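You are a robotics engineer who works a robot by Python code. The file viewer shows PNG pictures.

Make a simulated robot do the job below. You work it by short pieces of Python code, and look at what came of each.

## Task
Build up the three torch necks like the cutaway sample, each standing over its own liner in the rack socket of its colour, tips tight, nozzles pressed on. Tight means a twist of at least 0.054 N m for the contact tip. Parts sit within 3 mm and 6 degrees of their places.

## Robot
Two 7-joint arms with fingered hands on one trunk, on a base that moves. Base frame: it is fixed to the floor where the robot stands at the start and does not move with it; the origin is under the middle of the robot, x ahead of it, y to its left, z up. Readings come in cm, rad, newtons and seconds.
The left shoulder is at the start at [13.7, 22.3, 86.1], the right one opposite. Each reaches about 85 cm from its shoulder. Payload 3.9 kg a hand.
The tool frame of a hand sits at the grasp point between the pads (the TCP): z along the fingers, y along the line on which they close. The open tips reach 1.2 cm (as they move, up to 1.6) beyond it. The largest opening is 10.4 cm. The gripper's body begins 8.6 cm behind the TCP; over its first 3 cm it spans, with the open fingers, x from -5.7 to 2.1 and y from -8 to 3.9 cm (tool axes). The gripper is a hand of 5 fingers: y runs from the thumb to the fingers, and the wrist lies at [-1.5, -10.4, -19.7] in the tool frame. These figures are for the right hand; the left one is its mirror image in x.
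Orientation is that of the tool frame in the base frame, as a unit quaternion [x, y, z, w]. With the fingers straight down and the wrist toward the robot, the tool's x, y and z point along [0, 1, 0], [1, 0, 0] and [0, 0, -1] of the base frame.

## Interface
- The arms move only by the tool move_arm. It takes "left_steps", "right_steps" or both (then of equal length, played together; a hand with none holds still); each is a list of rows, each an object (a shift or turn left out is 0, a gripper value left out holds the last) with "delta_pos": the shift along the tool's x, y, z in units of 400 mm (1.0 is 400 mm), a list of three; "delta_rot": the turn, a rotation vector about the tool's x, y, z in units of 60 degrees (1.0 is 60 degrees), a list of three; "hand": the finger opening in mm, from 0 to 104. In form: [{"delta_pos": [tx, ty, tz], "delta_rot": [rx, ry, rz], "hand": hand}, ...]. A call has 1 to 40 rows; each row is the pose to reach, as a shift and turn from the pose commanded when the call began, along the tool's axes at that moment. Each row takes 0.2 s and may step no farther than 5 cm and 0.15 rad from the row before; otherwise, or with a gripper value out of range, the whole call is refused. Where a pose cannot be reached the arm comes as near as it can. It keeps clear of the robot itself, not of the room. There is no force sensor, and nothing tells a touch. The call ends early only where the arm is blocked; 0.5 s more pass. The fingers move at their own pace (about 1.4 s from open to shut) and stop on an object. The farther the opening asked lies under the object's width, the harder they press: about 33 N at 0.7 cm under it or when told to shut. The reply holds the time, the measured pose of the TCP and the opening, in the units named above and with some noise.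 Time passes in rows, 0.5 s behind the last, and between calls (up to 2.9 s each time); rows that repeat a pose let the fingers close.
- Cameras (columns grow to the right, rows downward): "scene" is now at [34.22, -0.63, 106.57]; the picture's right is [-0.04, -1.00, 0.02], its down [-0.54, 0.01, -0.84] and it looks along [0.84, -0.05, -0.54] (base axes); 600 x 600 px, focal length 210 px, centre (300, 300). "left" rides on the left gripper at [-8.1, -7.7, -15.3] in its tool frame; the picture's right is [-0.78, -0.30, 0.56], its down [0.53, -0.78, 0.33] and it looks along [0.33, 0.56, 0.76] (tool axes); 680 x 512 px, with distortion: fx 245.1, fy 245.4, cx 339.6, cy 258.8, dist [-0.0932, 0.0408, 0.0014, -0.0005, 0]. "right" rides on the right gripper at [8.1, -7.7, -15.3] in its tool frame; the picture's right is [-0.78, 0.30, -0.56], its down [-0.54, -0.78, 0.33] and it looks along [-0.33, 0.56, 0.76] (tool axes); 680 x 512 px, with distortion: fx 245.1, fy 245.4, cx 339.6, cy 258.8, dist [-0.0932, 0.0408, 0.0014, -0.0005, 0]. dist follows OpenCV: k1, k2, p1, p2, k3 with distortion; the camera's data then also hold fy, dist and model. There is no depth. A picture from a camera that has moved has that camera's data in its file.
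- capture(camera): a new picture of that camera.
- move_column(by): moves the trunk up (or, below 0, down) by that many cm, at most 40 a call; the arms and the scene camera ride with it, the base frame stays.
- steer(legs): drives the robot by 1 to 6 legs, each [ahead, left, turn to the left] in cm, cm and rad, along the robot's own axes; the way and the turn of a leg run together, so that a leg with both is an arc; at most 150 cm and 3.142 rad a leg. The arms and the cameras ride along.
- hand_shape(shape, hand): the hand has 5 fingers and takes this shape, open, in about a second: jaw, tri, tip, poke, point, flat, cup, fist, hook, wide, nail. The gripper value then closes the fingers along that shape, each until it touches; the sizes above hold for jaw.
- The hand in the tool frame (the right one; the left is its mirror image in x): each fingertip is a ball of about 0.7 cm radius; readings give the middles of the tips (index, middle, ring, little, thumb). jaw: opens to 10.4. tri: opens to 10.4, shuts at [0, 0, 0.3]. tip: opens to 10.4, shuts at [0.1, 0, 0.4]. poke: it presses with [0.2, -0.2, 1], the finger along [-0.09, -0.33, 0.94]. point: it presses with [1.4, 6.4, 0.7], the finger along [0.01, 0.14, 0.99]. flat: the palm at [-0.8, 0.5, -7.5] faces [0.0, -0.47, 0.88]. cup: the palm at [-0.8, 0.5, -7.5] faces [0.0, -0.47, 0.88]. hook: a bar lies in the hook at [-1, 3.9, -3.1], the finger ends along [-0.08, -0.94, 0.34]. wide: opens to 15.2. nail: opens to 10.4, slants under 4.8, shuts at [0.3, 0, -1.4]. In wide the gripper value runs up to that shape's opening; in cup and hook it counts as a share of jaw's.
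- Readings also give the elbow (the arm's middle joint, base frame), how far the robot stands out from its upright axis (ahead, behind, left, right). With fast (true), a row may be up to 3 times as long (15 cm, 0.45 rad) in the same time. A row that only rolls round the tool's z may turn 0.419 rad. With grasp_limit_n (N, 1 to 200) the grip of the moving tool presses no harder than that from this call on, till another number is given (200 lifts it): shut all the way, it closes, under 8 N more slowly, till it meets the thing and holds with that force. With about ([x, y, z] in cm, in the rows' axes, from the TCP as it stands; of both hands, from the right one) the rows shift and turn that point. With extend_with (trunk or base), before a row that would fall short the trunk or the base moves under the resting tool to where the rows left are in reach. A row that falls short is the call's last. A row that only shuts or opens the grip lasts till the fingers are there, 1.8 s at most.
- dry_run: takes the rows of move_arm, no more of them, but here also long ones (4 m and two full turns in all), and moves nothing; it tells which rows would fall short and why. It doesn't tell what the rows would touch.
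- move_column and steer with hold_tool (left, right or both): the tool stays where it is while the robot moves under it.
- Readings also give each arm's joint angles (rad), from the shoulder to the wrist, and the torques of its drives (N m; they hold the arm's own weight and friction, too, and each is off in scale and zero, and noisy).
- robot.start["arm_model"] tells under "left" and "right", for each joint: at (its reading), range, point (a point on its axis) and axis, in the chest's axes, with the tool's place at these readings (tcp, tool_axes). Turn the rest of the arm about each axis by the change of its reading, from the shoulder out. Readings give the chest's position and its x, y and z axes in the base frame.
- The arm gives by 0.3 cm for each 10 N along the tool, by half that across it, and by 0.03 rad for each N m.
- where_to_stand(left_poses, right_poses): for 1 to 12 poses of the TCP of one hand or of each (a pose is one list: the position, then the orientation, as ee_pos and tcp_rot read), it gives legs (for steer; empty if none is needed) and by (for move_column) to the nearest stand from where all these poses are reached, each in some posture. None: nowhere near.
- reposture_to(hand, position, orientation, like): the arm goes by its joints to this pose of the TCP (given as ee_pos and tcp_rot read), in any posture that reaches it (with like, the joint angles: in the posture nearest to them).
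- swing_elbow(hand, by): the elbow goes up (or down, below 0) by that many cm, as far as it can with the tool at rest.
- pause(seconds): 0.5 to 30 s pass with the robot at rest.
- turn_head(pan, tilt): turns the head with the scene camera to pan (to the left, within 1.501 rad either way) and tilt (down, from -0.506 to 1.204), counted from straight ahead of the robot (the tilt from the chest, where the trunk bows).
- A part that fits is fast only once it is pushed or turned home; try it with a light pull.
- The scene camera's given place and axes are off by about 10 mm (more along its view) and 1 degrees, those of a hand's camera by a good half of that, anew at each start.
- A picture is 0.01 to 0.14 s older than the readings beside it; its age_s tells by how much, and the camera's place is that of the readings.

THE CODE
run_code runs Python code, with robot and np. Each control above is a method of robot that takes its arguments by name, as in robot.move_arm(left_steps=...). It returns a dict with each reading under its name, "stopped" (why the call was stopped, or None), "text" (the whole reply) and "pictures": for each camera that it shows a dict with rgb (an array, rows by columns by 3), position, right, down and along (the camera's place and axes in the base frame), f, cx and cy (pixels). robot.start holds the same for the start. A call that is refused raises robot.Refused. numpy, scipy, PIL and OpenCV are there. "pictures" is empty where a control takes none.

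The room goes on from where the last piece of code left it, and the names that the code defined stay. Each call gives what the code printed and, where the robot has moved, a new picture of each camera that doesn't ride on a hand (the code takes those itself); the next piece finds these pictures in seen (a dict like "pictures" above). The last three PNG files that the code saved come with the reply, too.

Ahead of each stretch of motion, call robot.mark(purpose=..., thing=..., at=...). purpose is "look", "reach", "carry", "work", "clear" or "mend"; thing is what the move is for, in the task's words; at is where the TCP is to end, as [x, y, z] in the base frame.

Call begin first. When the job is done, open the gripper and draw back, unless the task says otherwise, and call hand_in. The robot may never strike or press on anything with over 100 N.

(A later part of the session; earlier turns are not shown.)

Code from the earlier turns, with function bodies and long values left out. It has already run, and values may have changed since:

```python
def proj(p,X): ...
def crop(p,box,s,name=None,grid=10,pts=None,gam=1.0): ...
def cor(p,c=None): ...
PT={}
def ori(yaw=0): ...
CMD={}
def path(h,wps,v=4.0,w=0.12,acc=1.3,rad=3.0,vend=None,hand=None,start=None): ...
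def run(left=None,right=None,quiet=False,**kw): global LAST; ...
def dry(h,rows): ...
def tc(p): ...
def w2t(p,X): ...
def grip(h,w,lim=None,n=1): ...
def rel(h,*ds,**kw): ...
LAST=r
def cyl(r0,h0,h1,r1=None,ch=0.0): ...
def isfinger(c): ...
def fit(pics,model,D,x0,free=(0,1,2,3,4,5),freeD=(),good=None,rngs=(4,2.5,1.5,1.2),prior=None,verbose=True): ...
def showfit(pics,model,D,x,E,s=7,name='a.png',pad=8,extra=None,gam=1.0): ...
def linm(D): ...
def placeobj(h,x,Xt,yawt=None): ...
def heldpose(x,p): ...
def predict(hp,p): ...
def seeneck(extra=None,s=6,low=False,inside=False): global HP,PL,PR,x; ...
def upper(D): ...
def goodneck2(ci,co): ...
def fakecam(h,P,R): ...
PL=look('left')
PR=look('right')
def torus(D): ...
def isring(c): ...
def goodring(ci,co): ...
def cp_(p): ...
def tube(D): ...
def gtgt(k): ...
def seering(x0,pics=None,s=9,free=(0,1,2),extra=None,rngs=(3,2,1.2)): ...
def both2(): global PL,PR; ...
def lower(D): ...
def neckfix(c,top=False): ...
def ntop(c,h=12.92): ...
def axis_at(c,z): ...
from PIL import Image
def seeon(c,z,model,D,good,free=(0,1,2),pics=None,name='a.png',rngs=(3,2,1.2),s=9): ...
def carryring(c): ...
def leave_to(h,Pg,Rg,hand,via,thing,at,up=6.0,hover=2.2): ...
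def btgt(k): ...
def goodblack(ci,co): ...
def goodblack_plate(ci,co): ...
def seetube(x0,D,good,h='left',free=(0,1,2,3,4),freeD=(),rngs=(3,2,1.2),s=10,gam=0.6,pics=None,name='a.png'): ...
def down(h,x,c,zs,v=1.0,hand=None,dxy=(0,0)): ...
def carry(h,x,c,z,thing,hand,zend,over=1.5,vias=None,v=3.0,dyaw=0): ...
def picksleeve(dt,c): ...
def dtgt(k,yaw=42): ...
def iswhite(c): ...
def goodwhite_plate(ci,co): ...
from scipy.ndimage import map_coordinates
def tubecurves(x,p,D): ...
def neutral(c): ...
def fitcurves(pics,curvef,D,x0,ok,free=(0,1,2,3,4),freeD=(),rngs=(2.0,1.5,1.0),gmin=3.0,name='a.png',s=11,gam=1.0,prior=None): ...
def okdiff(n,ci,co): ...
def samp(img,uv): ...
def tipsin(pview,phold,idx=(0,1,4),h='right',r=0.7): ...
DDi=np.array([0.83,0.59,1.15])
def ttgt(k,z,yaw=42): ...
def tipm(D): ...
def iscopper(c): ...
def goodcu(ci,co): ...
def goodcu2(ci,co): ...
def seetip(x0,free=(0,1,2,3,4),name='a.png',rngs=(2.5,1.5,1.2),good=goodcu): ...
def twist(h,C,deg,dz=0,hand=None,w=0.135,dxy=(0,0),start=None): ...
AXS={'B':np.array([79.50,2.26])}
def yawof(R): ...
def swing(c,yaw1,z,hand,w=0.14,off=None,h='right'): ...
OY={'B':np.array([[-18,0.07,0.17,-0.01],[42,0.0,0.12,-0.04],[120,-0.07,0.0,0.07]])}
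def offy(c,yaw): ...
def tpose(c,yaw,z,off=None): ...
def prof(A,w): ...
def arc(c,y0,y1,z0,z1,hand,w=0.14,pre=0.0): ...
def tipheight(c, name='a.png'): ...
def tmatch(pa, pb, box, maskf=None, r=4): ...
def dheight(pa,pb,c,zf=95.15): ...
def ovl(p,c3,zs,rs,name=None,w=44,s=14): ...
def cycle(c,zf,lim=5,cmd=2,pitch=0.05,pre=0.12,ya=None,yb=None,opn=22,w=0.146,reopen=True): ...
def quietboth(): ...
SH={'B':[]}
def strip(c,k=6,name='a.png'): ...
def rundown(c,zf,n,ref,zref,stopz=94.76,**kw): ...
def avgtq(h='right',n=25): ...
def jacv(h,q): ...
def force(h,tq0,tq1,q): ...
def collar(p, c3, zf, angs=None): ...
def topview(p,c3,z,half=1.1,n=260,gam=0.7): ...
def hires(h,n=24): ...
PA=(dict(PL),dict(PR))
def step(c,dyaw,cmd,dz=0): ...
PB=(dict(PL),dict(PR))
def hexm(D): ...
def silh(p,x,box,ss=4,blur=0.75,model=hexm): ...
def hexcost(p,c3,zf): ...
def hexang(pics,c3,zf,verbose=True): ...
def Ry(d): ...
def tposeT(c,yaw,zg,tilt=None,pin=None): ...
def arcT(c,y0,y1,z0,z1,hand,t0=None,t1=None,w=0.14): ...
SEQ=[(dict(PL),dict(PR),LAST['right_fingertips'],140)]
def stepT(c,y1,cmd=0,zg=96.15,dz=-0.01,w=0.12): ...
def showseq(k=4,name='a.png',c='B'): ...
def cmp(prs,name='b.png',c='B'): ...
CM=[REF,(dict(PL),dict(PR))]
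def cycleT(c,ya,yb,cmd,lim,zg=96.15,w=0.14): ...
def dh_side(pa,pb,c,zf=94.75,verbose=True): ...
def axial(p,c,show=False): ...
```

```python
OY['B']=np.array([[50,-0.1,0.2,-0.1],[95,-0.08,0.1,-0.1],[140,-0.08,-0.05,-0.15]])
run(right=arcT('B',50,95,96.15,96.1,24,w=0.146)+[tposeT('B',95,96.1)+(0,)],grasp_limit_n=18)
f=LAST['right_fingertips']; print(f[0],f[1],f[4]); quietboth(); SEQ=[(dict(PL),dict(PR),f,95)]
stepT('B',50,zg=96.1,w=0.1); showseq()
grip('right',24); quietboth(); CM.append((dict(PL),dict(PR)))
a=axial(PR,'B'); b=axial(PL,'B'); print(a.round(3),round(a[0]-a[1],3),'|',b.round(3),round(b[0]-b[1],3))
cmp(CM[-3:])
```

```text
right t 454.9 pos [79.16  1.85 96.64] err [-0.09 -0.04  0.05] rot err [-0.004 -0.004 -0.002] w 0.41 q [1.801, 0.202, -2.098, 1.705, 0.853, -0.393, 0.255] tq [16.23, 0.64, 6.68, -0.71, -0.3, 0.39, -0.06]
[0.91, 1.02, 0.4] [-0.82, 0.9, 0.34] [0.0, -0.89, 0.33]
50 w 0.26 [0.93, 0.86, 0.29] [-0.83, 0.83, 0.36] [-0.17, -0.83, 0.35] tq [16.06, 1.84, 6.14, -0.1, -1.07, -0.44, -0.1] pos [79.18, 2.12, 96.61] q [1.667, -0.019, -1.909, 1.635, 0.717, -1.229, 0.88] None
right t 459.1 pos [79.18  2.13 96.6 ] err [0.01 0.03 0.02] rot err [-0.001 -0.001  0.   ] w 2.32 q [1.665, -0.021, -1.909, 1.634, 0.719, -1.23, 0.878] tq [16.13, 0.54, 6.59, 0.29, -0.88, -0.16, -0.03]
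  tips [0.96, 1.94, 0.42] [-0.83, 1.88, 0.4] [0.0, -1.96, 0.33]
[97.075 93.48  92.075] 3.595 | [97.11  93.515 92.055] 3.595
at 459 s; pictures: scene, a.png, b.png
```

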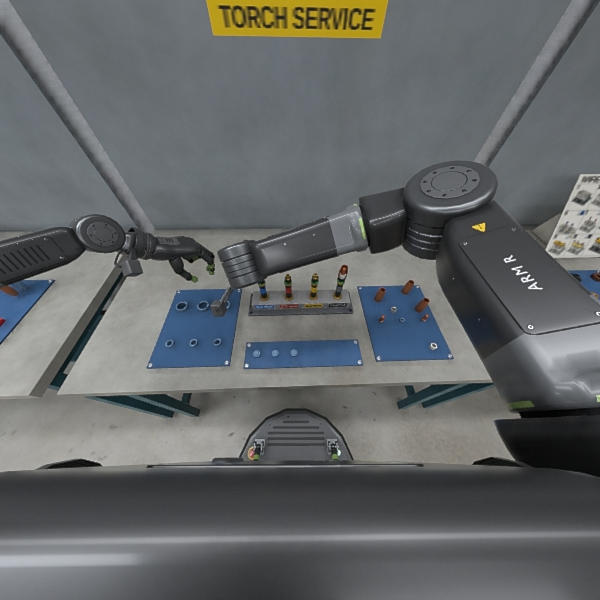

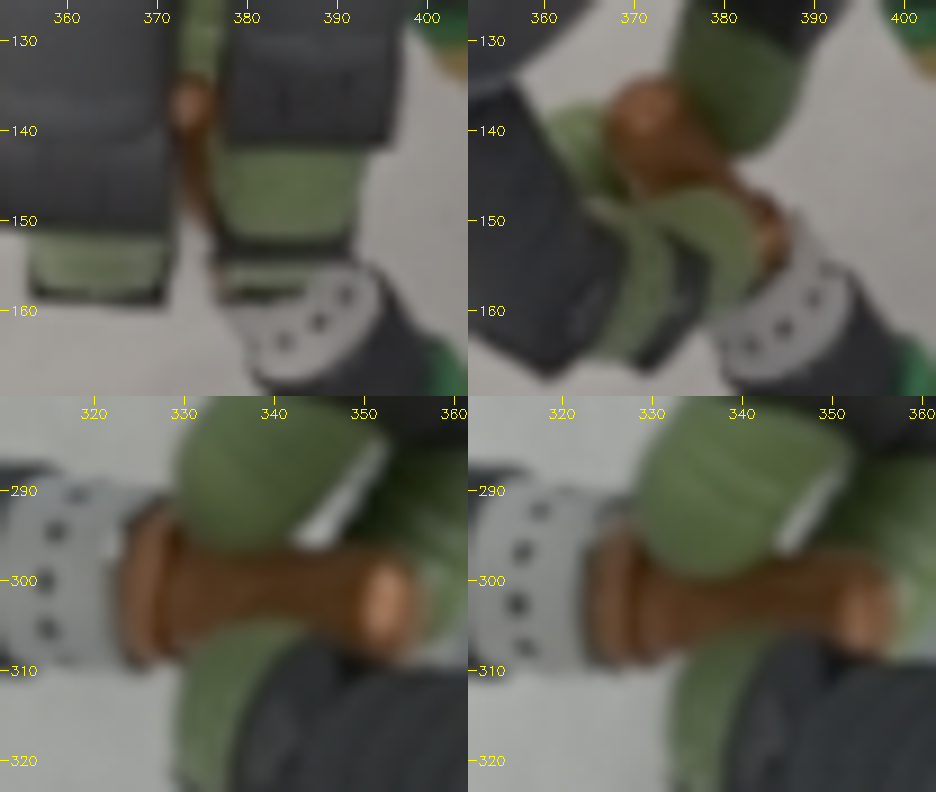

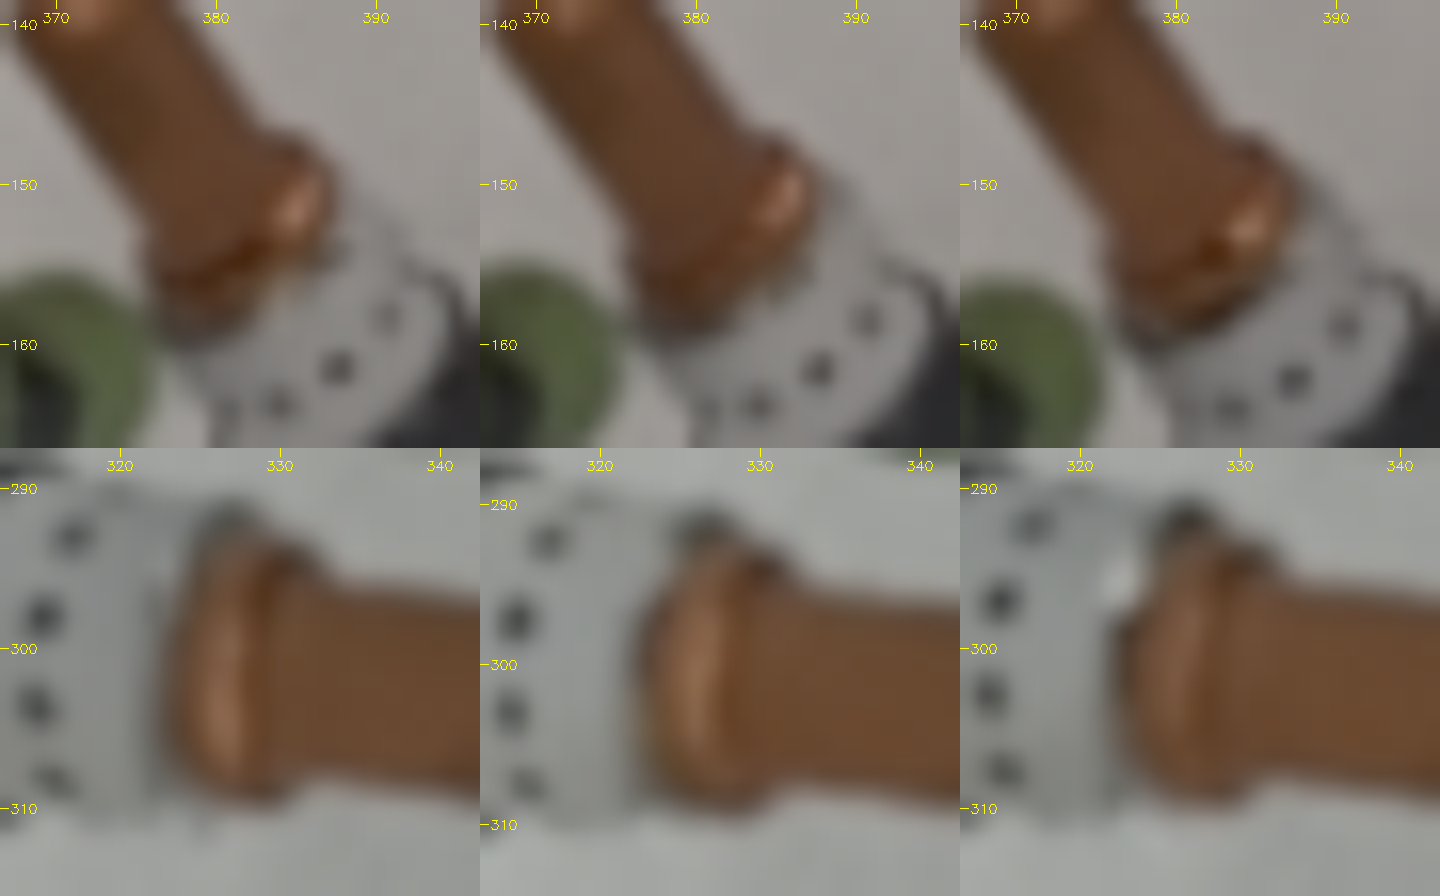

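```python
NZ={'n1':np.array([81.76,-36.60]),'n2':np.array([85.29,-47.16]),'n3':np.array([77.69,-49.61])}
PINN=np.array([-0.07,0.12,0.0])
def ntgt(k,z,yaw=42): return np.r_[NZ[k],z]-ori(yaw)@PINN
T=ntgt('n1',84.9)
robot.mark(purpose='reach',thing='copper nozzle',at=[float(v) for v in T])
Pg=T-np.array([0.02,0.14,-0.03])
P0,R0=CMD['right'][:2]
rows=path('right',[(P0+(0,0,2.5),R0),(P0+(-1.5,-0.8,4.8),ori(48)@Ry(-25)),(np.array([73,-10,101]),42),(np.array([74.5,-28,96]),42),(Pg+(-1,1,6.5),42),(Pg+(0,0,4.8),42),(Pg+(0,0,2.9),42)],v=4.0,rad=2.0,hand=34)
print(np.array([r[0] for r in rows]).round(1).tolist()); txt=dry('right',rows); print(txt[:160])
if 'every row' in txt:
    run(right=rows)
    both2()
    Image.fromarray(np.clip(PR['rgb']*1.2,0,255).astype(np.uint8)).resize((1020,768)).save('c.png')
    crop(PR,(275,255,385,355),9,'a.png',pts=None,gam=0.8)
```

```text
[[79.2, 2.1, 97.5], [79.0, 2.0, 99.2], [78.1, 1.5, 100.7], [77.0, -0.3, 101.3], [75.8, -3.3, 101.2], [74.5, -6.4, 101.1], [73.3, -9.4, 101.0], [73.3, -13.1, 100.2], [73.6, -16.9, 99.1], [73.9, -20.7, 98.0], [74.2, -24.6, 97.0], [74.8, -28.2, 95.8], [77.0, -31.1, 94.2], [79.2, -34.0, 92.5], [81.0, -36.2, 90.6], [81.6, -36.7, 88.7], [81.6, -36.8, 87.8]]
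every row is in reach
right fingertips at the last pose, as now bent (base frame): [[82.4, -34.8, 87.4], [83.6, -36.1, 87.4], [82.7, -39.1, 93.4], [83.4, -40.0,
right t 463.6 pos [ 81.5  -36.71  87.76] err [-0.1   0.06 -0.07] rot err [-0.003 -0.001  0.004] w 3.17 q [1.414, 1.051, -1.759, 1.583, 1.66, -0.604, -0.295] tq [14.17, 1.54, 6.98, 1.83, -0.06, 0.62, -0.03]
L267 TCPc [78.57 17.76 96.14] off [0.07 0.26 0.14] rot [ 0.26  0.18 -0.  ]
R268 TCPc [ 81.47 -36.7   87.79] off [-0.14  0.07 -0.04] rot [-0.15  0.14  0.13]
  local left [78.4  17.91 96.16] off [-0.1   0.41  0.16] sd [0.03 0.02 0.04] ['mFL', 'lFR', 'lFL'] [38, 63, 63, 51] med 0.17
  local right [ 81.52 -36.59  87.74] off [-0.08  0.18 -0.09] sd [0.01 0.01 0.02] ['mFR', 'rFL', 'rFR'] [90, 0, 60, 113] med 0.23
at 464 s; pictures: scene, c.png, a.png
```

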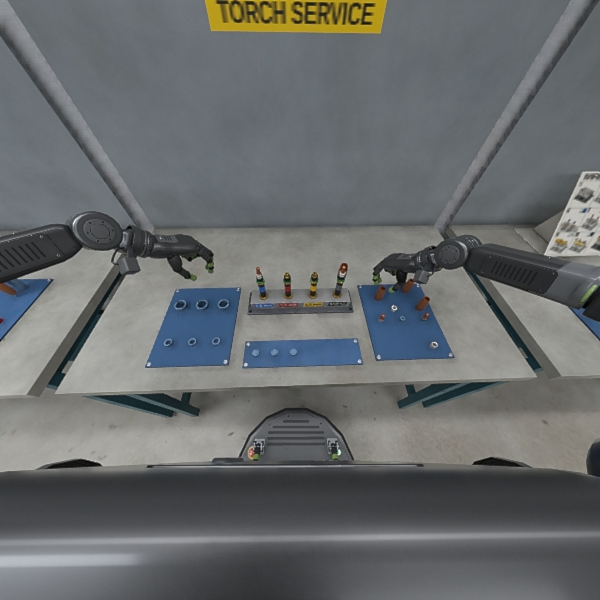

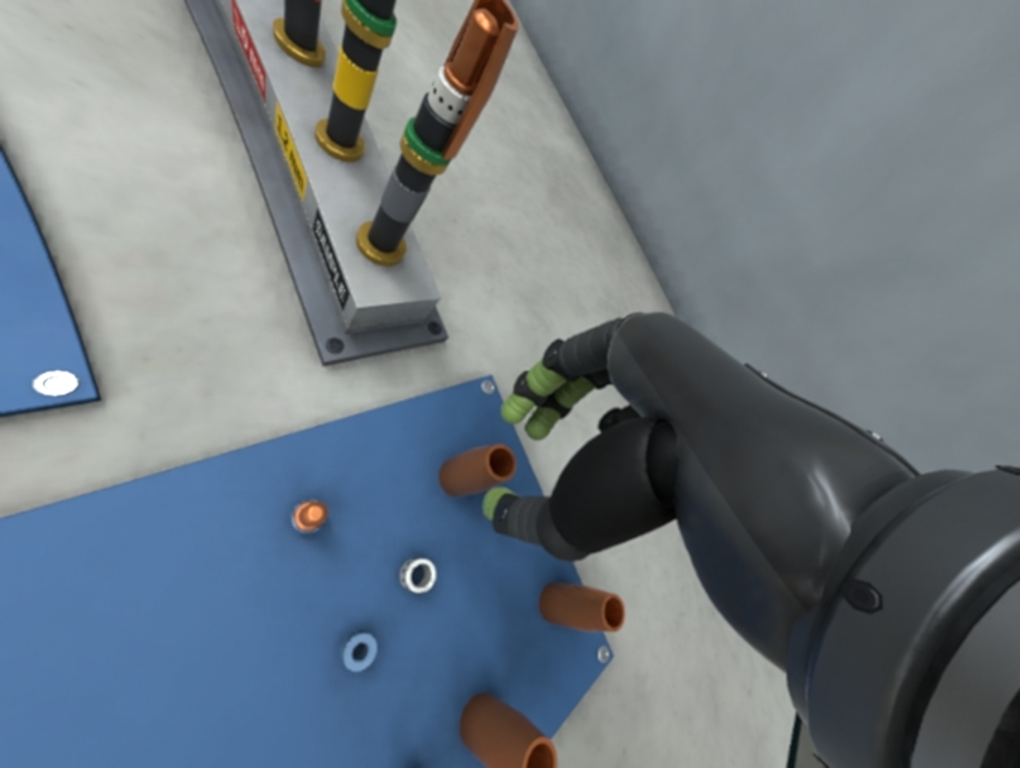

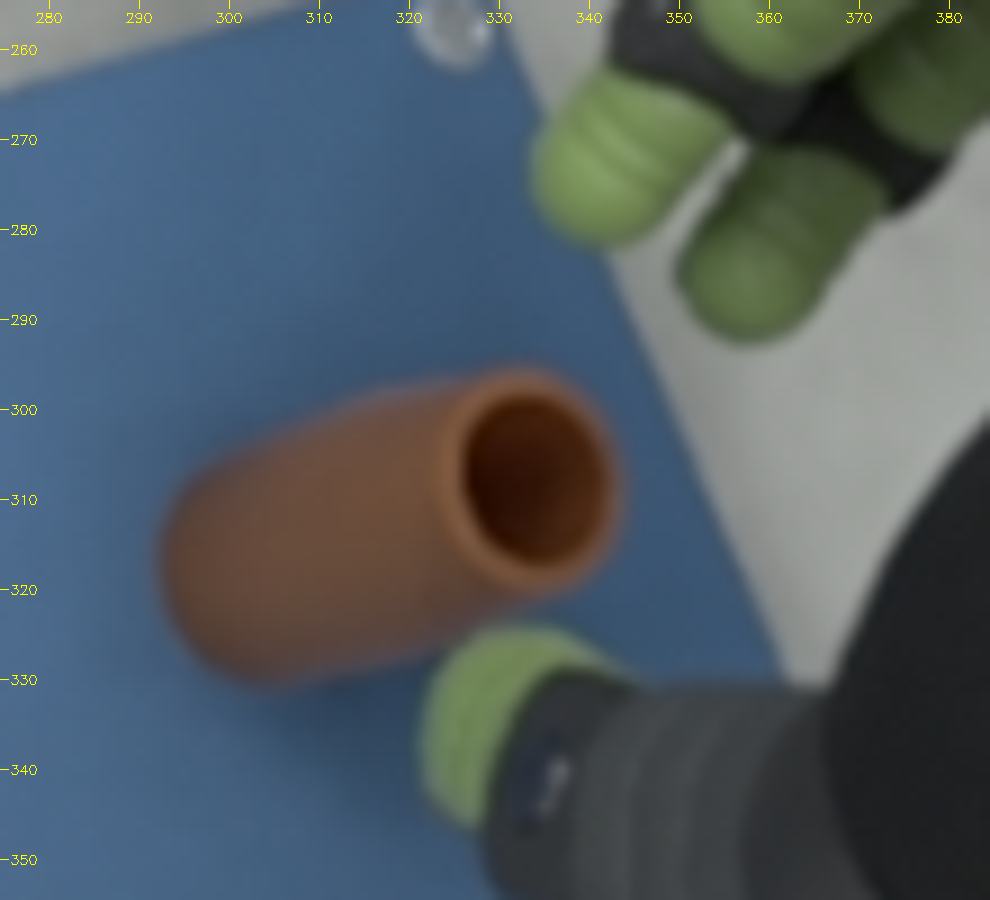

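```python
def nozm(D):
    rb,rt,H,h1=D
    return [np.vstack([cyl(rb,0,h1,ch=0.02),cyl(rb,h1,H,r1=rt,ch=0.02)])]
DZ=np.array([1.28,0.95,5.45,3.0])
def goodnoz(ci,co): return bool(iscopper(ci)) and not bool(iscopper(co)) and not bool(isfinger(co)) and co.mean()>40
for k in ('n2','n1'):
    x,D,E=fit([PR],nozm,DZ,np.r_[NZ[k],80.45,0,0,0],free=(0,1),freeD=(0,1,2,3),good=goodnoz,rngs=(3,2,1.2,1.2))
    print(k,w2t(PR,x[:3]).round(2))
showfit([PR],nozm,D,x,E,s=10,pad=10,gam=0.8)
PRS=dict(PR); AXS['S']=np.array([80.44,-21.70])
t=np.linspace(0,2*np.pi,40,endpoint=False)
pts=np.vstack([np.c_[80.44+r*np.cos(t),-21.7+r*np.sin(t),np.full(40,z)] for r,z in ((1.28,92.0),(0.95,97.45))])
a=crop(PR,(255,0,355,125),9,None,gam=0.8); b=crop(PR,(255,0,355,125),9,None,pts=proj(cor(PR),pts),gam=0.8)
Image.fromarray(np.hstack([a,b])).save('b.png')
print(axial(PR,'S'))
```

```text
fit [ 85.24 -47.2   80.45] tilt/yaw deg [0. 0. 0.] n [72] med res 0.13 sd [0.015 0.011] D [1.26 0.98 5.39 2.79]
n2 [-10.35  -4.36   7.31]
fit [ 81.73 -36.6   80.45] tilt/yaw deg [0. 0. 0.] n [30] med res 0.12 sd [0.027 0.01 ] D [1.21 1.02 5.19 2.99]
n1 [-0.15  0.16  7.29]
[   nan 93.5   92.075]
at 464 s; pictures: a.png, b.png
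```

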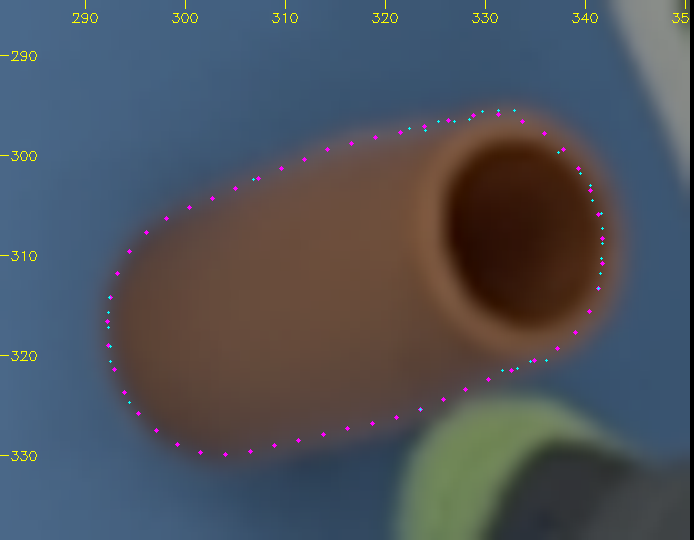

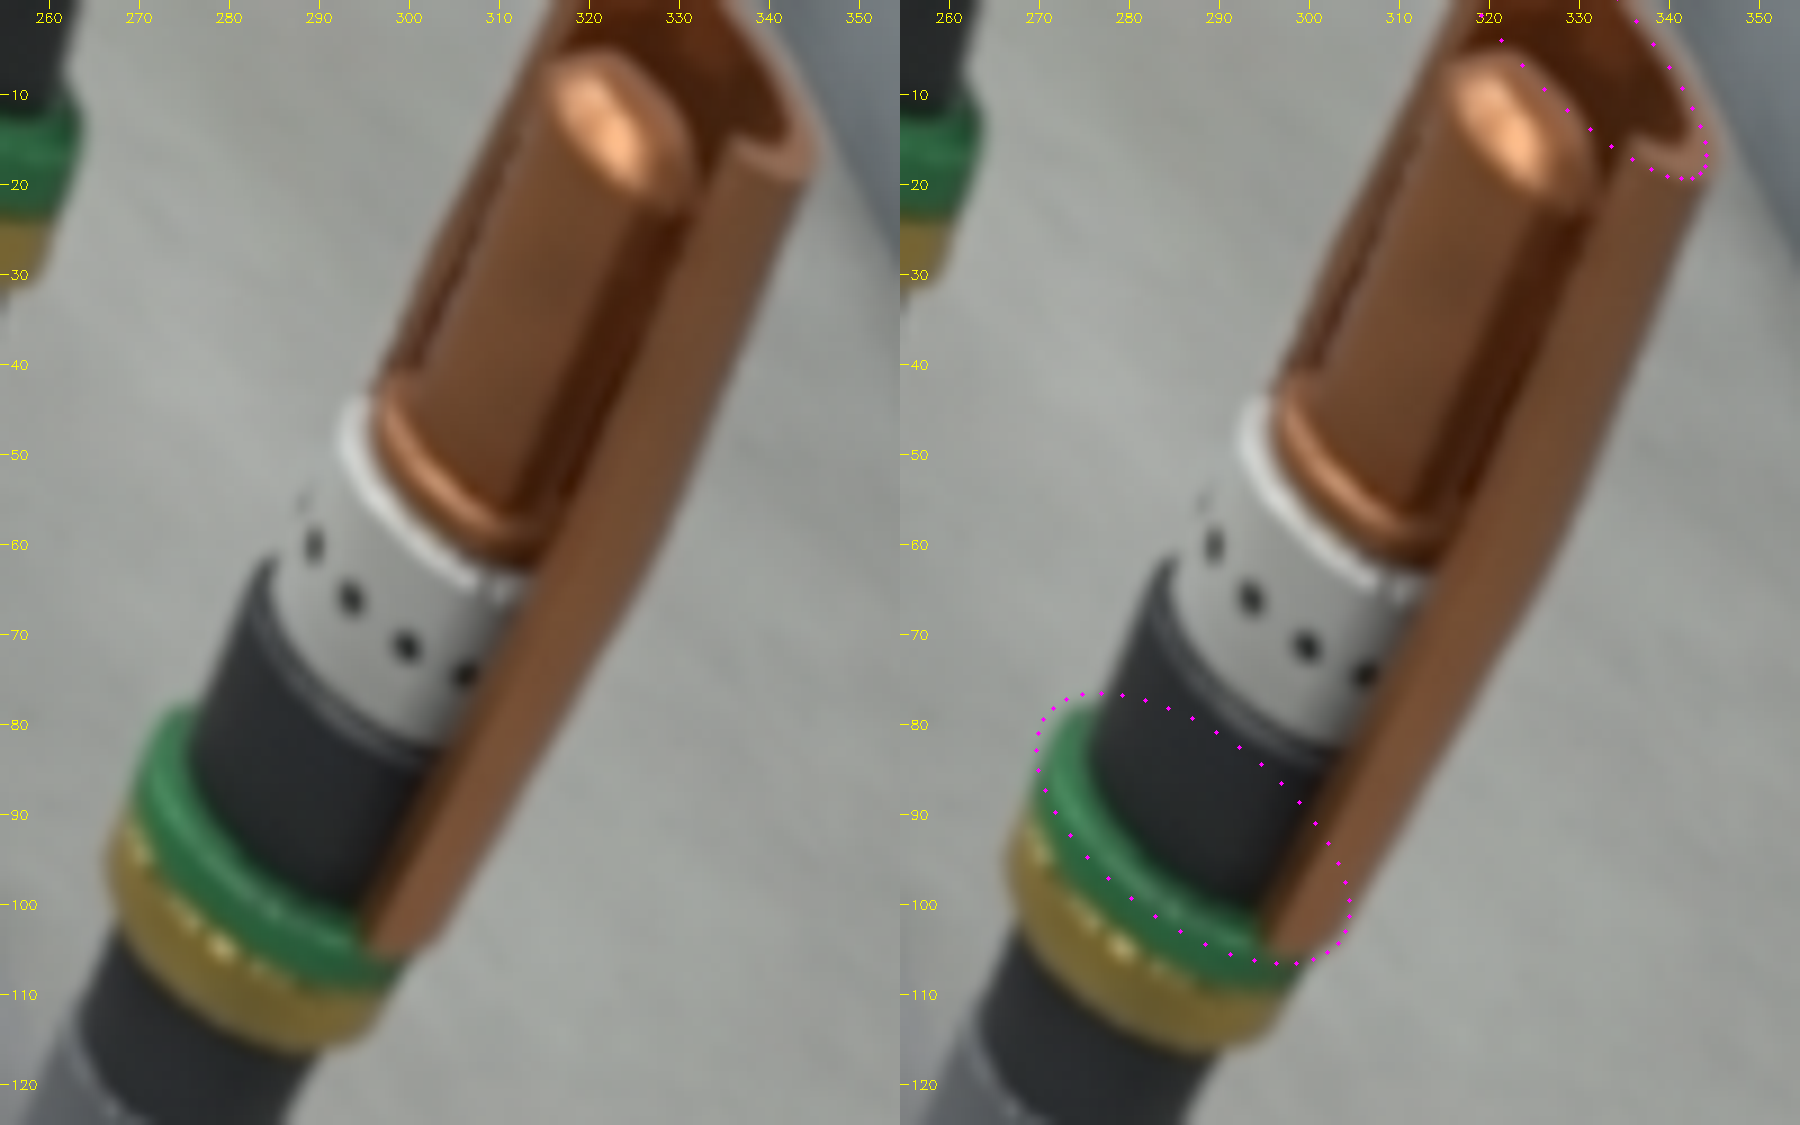

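```python
def axedge(p,c,z0,r,ch,sign,half=0.3,lat=0.25):
    q=cor(p); A=np.r_[AXS[c],0]; d=(q['position']-A)[:2]; d=np.r_[d/np.linalg.norm(d),0]; s=np.array([-d[1],d[0],0])
    zs=np.arange(z0-half,z0+half,0.005); out=[]
    for l in np.linspace(-lat,lat,9):
        uv=proj(q,A+l*s+np.sign(r)*np.sqrt(max(r*r-l*l,0))*d+np.outer(zs,(0,0,1.)))
        I=np.stack([map_coordinates(p['rgb'][...,k],[uv[:,1],uv[:,0]],order=3) for k in range(3)],-1)
        out.append(I[:,ch] if np.isscalar(ch) else I@np.array(ch))
    f=np.mean(out,0); a,b=f[:12].mean(),f[-12:].mean(); g=sign*(f-(a+b)/2); k=np.where((g[:-1]<0)&(g[1:]>=0))[0]
    return round(zs[k[len(k)//2]],3) if len(k) else np.nan
print('sample tip top',axedge(PR,'S',97.12,-0.35,0,-1,half=0.17,lat=0.2),'collar foot',axedge(PR,'S',94.75,0.68,2,-1,half=0.2),'| blue collar foot',axedge(CM[-1][1],'B',94.75,0.68,2,-1,half=0.2))
DZ=np.array([1.27,0.98,5.42,2.85])
x,D,E=fit([PR],nozm,DZ,np.r_[NZ['n1'],80.45,0,0,0],free=(0,1),good=goodnoz,rngs=(1.5,1.2)); t=w2t(PR,x[:3]); print(t)
P0,R0=CMD['right'][:2]
d=R0@np.array([t[0]-PINN[0],t[1]-PINN[1],0])
run(right=path('right',[(P0+d+(0,0,-1.0),R0),(P0+d+(0,0,-2.85),R0)],v=1.2,acc=0.6,rad=0.5,hand=32))
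grip('right',12,9)
S=PT['sB']; robot.mark(purpose='carry',thing='copper nozzle',at=[float(S[0]),float(S[1]),96.5])
run(right=rel('right',(0,0,2.0),v=0.8,hand=12))
both2(); P,R=tc(PR)
def seenoz(x0,pics=None,free=(0,1,2,3,4),name='a.png',rngs=(3,2,1.2)):
    pics=pics or [PL,PR]
    x,D,E=fit(pics,nozm,DZ,x0,free=free,good=goodnoz,rngs=rngs)
    print('  base in tool',w2t(PR,x[:3]).round(2)); showfit(pics,nozm,D,x,E,s=9,pad=14,gam=0.8,name=name); return x
x=seenoz(np.r_[P+R@np.array([-0.07,0.12,4.45]),0,0,0],pics=[PR],free=(0,1,3,4))
```

```text
sample tip top 97.09 collar foot 94.675 | blue collar foot 94.63
fit [ 81.79 -36.61  80.45] tilt/yaw deg [0. 0. 0.] n [19] med res 0.11 sd [0.012 0.009] 
[-0.191  0.208  7.288]
right t 465.0 pos [ 81.72 -36.79  84.93] err [-0.03  0.01 -0.05] rot err [-0.003 -0.001  0.004] w 3.12 q [1.354, 1.014, -1.775, 1.522, 1.679, -0.541, -0.34] tq [14.26, 2.8, 6.83, 2.0, -0.06, 0.8, 0.0]
right t 466.3 pos [ 81.71 -36.8   84.93] err [-0.04 -0.   -0.05] rot err [-0.003 -0.001  0.004] w 1.78 q [1.354, 1.014, -1.775, 1.522, 1.677, -0.541, -0.34] tq [14.04, 1.89, 7.09, 1.58, 0.04, 0.74, -0.05]
  tips [0.95, 1.52, 0.38] [-0.81, 1.61, 0.32] [-0.03, -1.77, 0.32]
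right t 467.6 pos [ 81.76 -36.73  86.86] err [ 0.01  0.07 -0.12] rot err [-0.003 -0.001  0.002] w 1.67 q [1.388, 1.035, -1.761, 1.555, 1.667, -0.583, -0.314] tq [14.51, 2.4, 7.45, 1.63, 0.11, 0.71, -0.06]
L269 TCPc [78.58 17.76 96.14] off [0.08 0.26 0.14] rot [ 0.26  0.18 -0.  ]
R270 TCPc [ 81.67 -36.56  86.96] off [-0.08  0.24 -0.02] rot [-0.08  0.08  0.13]
  local left [78.39 17.91 96.15] off [-0.11  0.41  0.15] sd [0.03 0.02 0.04] ['mFL', 'lFR', 'lFL'] [38, 66, 60, 55] med 0.16
  local right [ 81.79 -36.6   86.87] off [ 0.04  0.2  -0.11] sd [0.01 0.01 0.02] ['rFL', 'rFR'] [103, 43, 101] med 0.23
fit [ 81.95 -36.65  82.42] tilt/yaw deg [-1.33 -0.34  0.  ] n [31] med res 0.12 sd [0.013 0.021 0.005 0.004] 
  base in tool [-0.15  0.09  4.45]
at 468 s; pictures: scene, a.png
```

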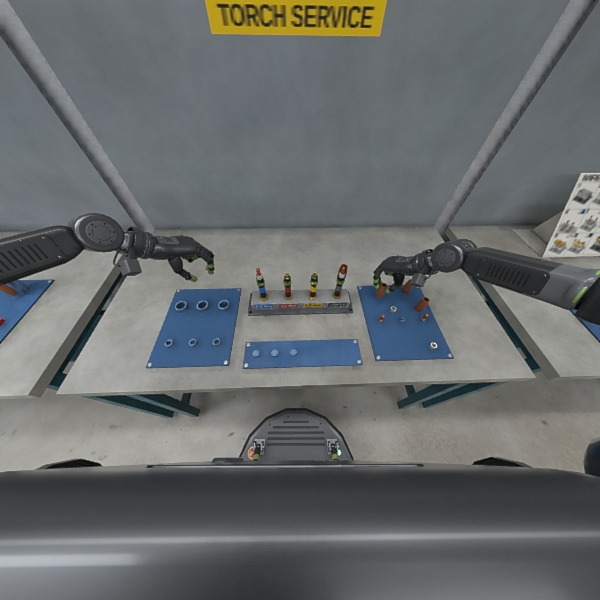

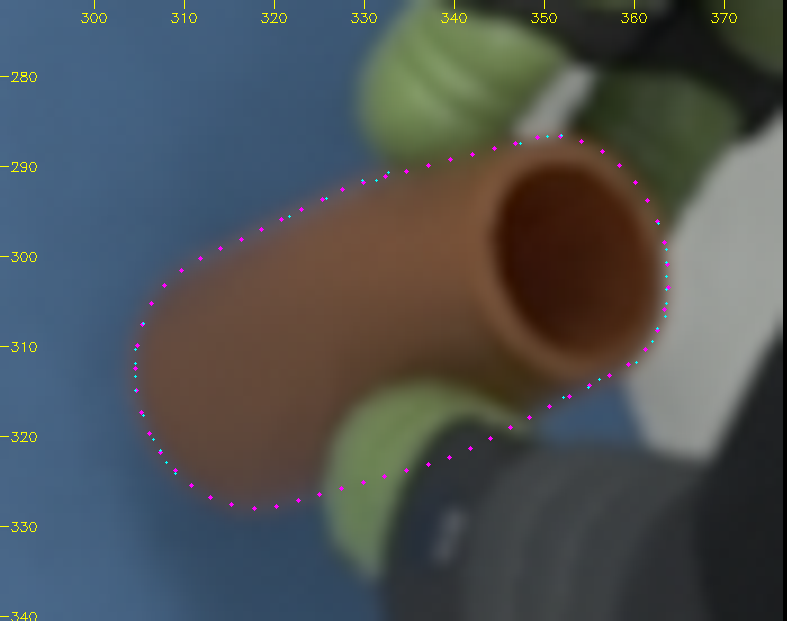

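```python
hp=heldpose(x,PR)
rows=carry('right',x,'B',97.7,'copper nozzle',12,96.5,v=4.0,over=1.0,vias=lambda P0,R0,Pt,Rt:[(P0+(-1,0,4),R0),(np.array([73.5,-30,98.0]),R0),(np.array([73.0,-12,103.0]),Rt),(Pt+(-3,-2,1.3),Rt)])
txt=dry('right',rows); print(txt[:50])
if 'every row' in txt:
    run(right=rows)
    both2()
    x=seenoz(predict(hp,PR))
    xd,_=fitcurves([PL,PR],tubecurves,DDi,np.r_[PT['sB'][:2],93.45,0,0,0],okdiff,free=(0,1,2),rngs=(1.5,1.0,1.0),name='c.png')
```

```text
[[81.6, -36.8, 87.5], [81.3, -36.8, 88.8], [80.7, -36.6, 90.7], [79.2, -35.3, 92.5], [77.0, -33.3, 94.6], [74.7, -31.1, 96.9], [73.5, -28.1, 98.5], [73.3, -24.3, 99.6], [73.2, -20.6, 100.6], [73.1, -16.8, 101.7], [73.1, -13.0, 102.7], [73.8, -9.2, 103.1], [74.8, -5.5, 103.3], [75.8, -2.0, 103.4], [77.0, 0.4, 103.4], [78.6, 1.6, 103.2], [79.2, 2.0, 102.6], [79.4, 2.1, 102.2]]
every row is in reach
right fingertips at the last
right t 472.2 pos [ 79.36   2.04 102.28] err [-0.03 -0.07  0.07] rot err [-0.002  0.002 -0.003] w 1.69 q [1.655, 0.213, -1.644, 1.564, 1.218, -0.986, 0.764] tq [17.88, 0.74, 7.84, 0.75, -0.49, 0.67, -0.09]
L271 TCPc [78.55 17.92 96.1 ] off [0.05 0.42 0.1 ] rot [0.26 0.19 0.  ]
R272 TCPc [ 79.41   2.17 102.28] off [0.02 0.06 0.06] rot [-0.12  0.17 -0.06]
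  local left [78.4  18.03 96.13] off [-0.1   0.53  0.13] sd [0.03 0.02 0.04] ['mFL', 'lFR', 'lFL'] [51, 63, 58, 50] med 0.17
  local right [ 79.46   2.15 102.23] off [0.07 0.04 0.02] sd [0.04 0.03 0.03] ['mFL', 'mNL', 'lFR', 'lNR'] [19, 37, 41, 44] med 0.22
fit [79.5   2.19 97.63] tilt/yaw deg [ 1.26  1.53 -0.26] n [74, 56] med res 0.17 sd [0.009 0.007 0.008 0.002 0.004] 
  base in tool [-0.11  0.03  4.6 ]
fit [79.49  2.27 93.51] tilt [0. 0.] D [0.83 0.59 1.15] n [37, 42] med 0.19 sd [0.013 0.012 0.017]
at 472 s; pictures: scene, a.png, c.png
```

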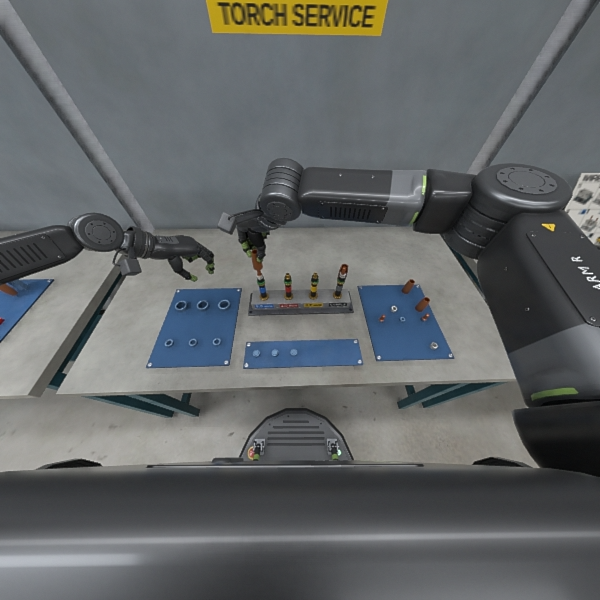

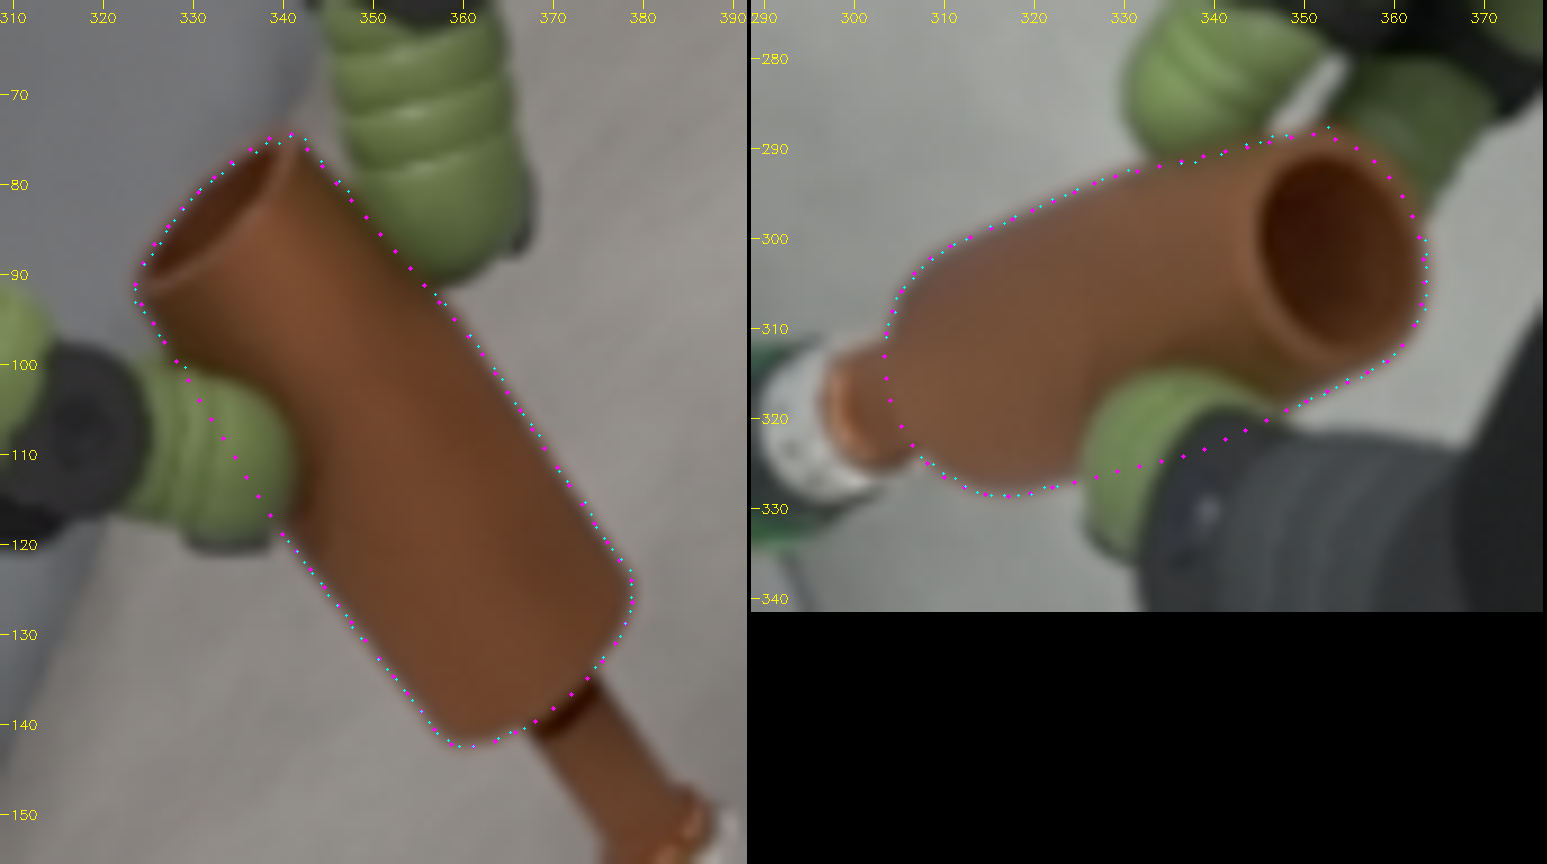

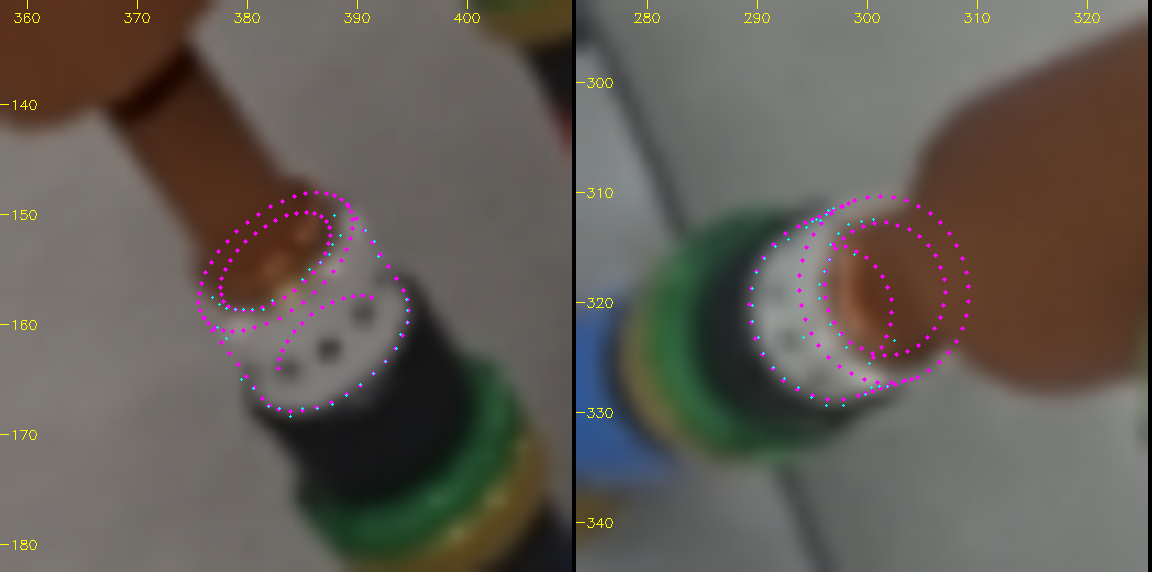

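```python
AXN={'B':np.array([79.49,2.27])}
def downN(x,c,zs,v=0.9,hand=12,dxy=(0,0)):
    wps=[placeobj('right',x,np.r_[AXN[c]+dxy,z],x[5]) for z in zs]
    return path('right',wps,v=v,w=0.05,acc=0.5,rad=0.4,hand=hand)
hp=heldpose(x,PR)
run(right=downN(x,'B',[96.9,93.75]))
both2(); x=seenoz(predict(hp,PR)); tq0=list(LAST['right_joint torques'])
```

```text
right t 473.8 pos [79.26  2.38 98.39] err [0.01 0.09 0.06] rot err [ 0.005  0.    -0.003] w 1.69 q [1.593, 0.195, -1.705, 1.574, 1.091, -0.944, 0.834] tq [17.3, 0.19, 7.57, 0.95, -0.66, 0.63, 0.0]
L273 TCPc [78.55 17.92 96.1 ] off [0.05 0.42 0.1 ] rot [ 0.26  0.19 -0.01]
R274 TCPc [79.22  2.49 98.39] off [-0.03  0.21  0.06] rot [ 0.16  0.01 -0.01]
  local left [78.38 18.   96.13] off [-0.12  0.5   0.13] sd [0.03 0.02 0.04] ['mFL', 'lFR', 'lFL'] [54, 64, 57, 54] med 0.17
  local right [79.17  2.42 98.3 ] off [-0.08  0.13 -0.03] sd [0.03 0.02 0.04] ['mFL', 'lFR'] [2, 47, 46, 61] med 0.18
fit [79.34  2.41 93.71] tilt/yaw deg [ 0.54  0.08 -0.24] n [63, 44] med res 0.14 sd [0.011 0.008 0.01  0.002 0.004] 
  base in tool [-0.09  0.02  4.59]
at 474 s; pictures: scene, a.png
```

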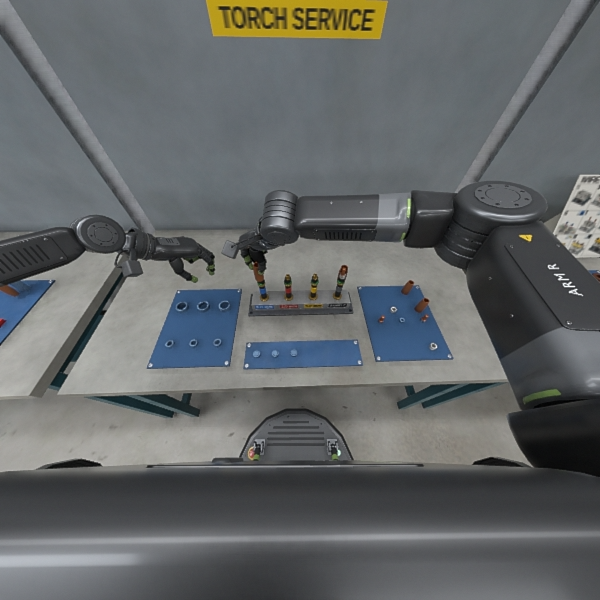

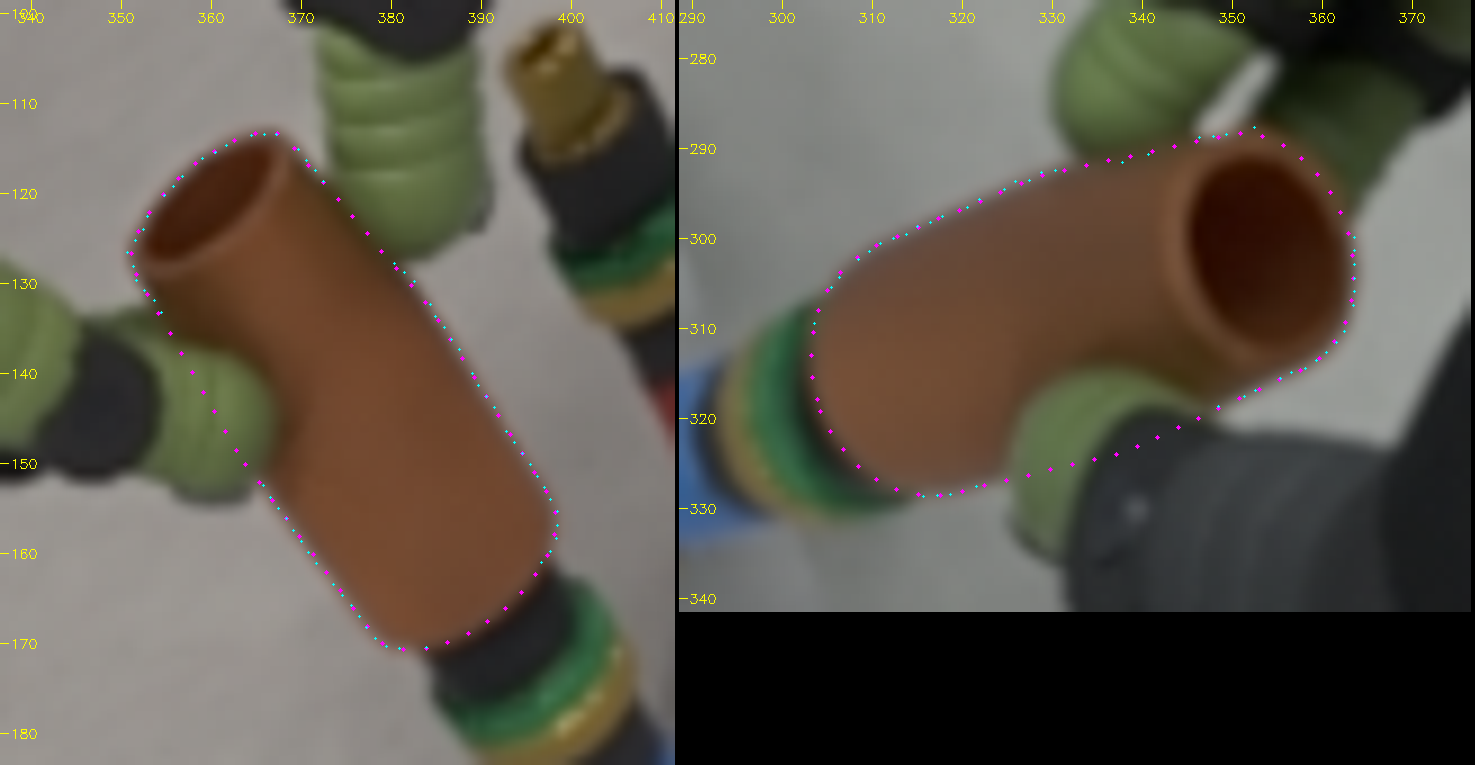

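```python
hp=heldpose(x,PR)
rows=downN(x,'B',[93.6,92.7],v=0.35)
print(np.array([r[0] for r in rows]).round(2).tolist())
run(right=rows)
force('right',tq0,LAST['right_joint torques'],LAST['right_joint angles'])
both2(); x=seenoz(predict(hp,PR))
```

```text
[[79.36, 2.22, 98.15], [79.39, 2.2, 97.87], [79.4, 2.2, 97.56], [79.4, 2.2, 97.32]]
right t 474.9 pos [79.44  2.26 97.56] err [0.04 0.06 0.24] rot err [ 0.003  0.    -0.001] w 1.7 q [1.581, 0.19, -1.712, 1.559, 1.082, -0.939, 0.827] tq [15.64, -0.33, 5.95, 0.71, -0.44, 0.35, -0.11]
  force on hand [-0.3 -0.1  4.1] resid [ 0.21 -0.54 -0.   -0.2   0.04  0.01 -0.08]
L275 TCPc [78.53 17.92 96.12] off [0.03 0.42 0.12] rot [0.27 0.15 0.  ]
R276 TCPc [79.37  2.34 97.53] off [-0.03  0.14  0.21] rot [ 0.31  0.18 -0.03]
  local left [78.36 18.   96.17] off [-0.14  0.5   0.17] sd [0.03 0.02 0.04] ['mFL', 'lFR', 'lFL'] [50, 61, 58, 54] med 0.18
  local right [79.37  2.34 97.51] off [-0.03  0.14  0.2 ] sd [0.03 0.02 0.03] ['mFL', 'lFR'] [0, 48, 59, 70] med 0.19
fit [79.51  2.28 93.01] tilt/yaw deg [-0.02  0.11 -0.28] n [53, 49] med res 0.13 sd [0.01  0.008 0.014 0.002 0.004] 
  base in tool [-0.08 -0.    4.5 ]
at 475 s; pictures: scene, a.png
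```

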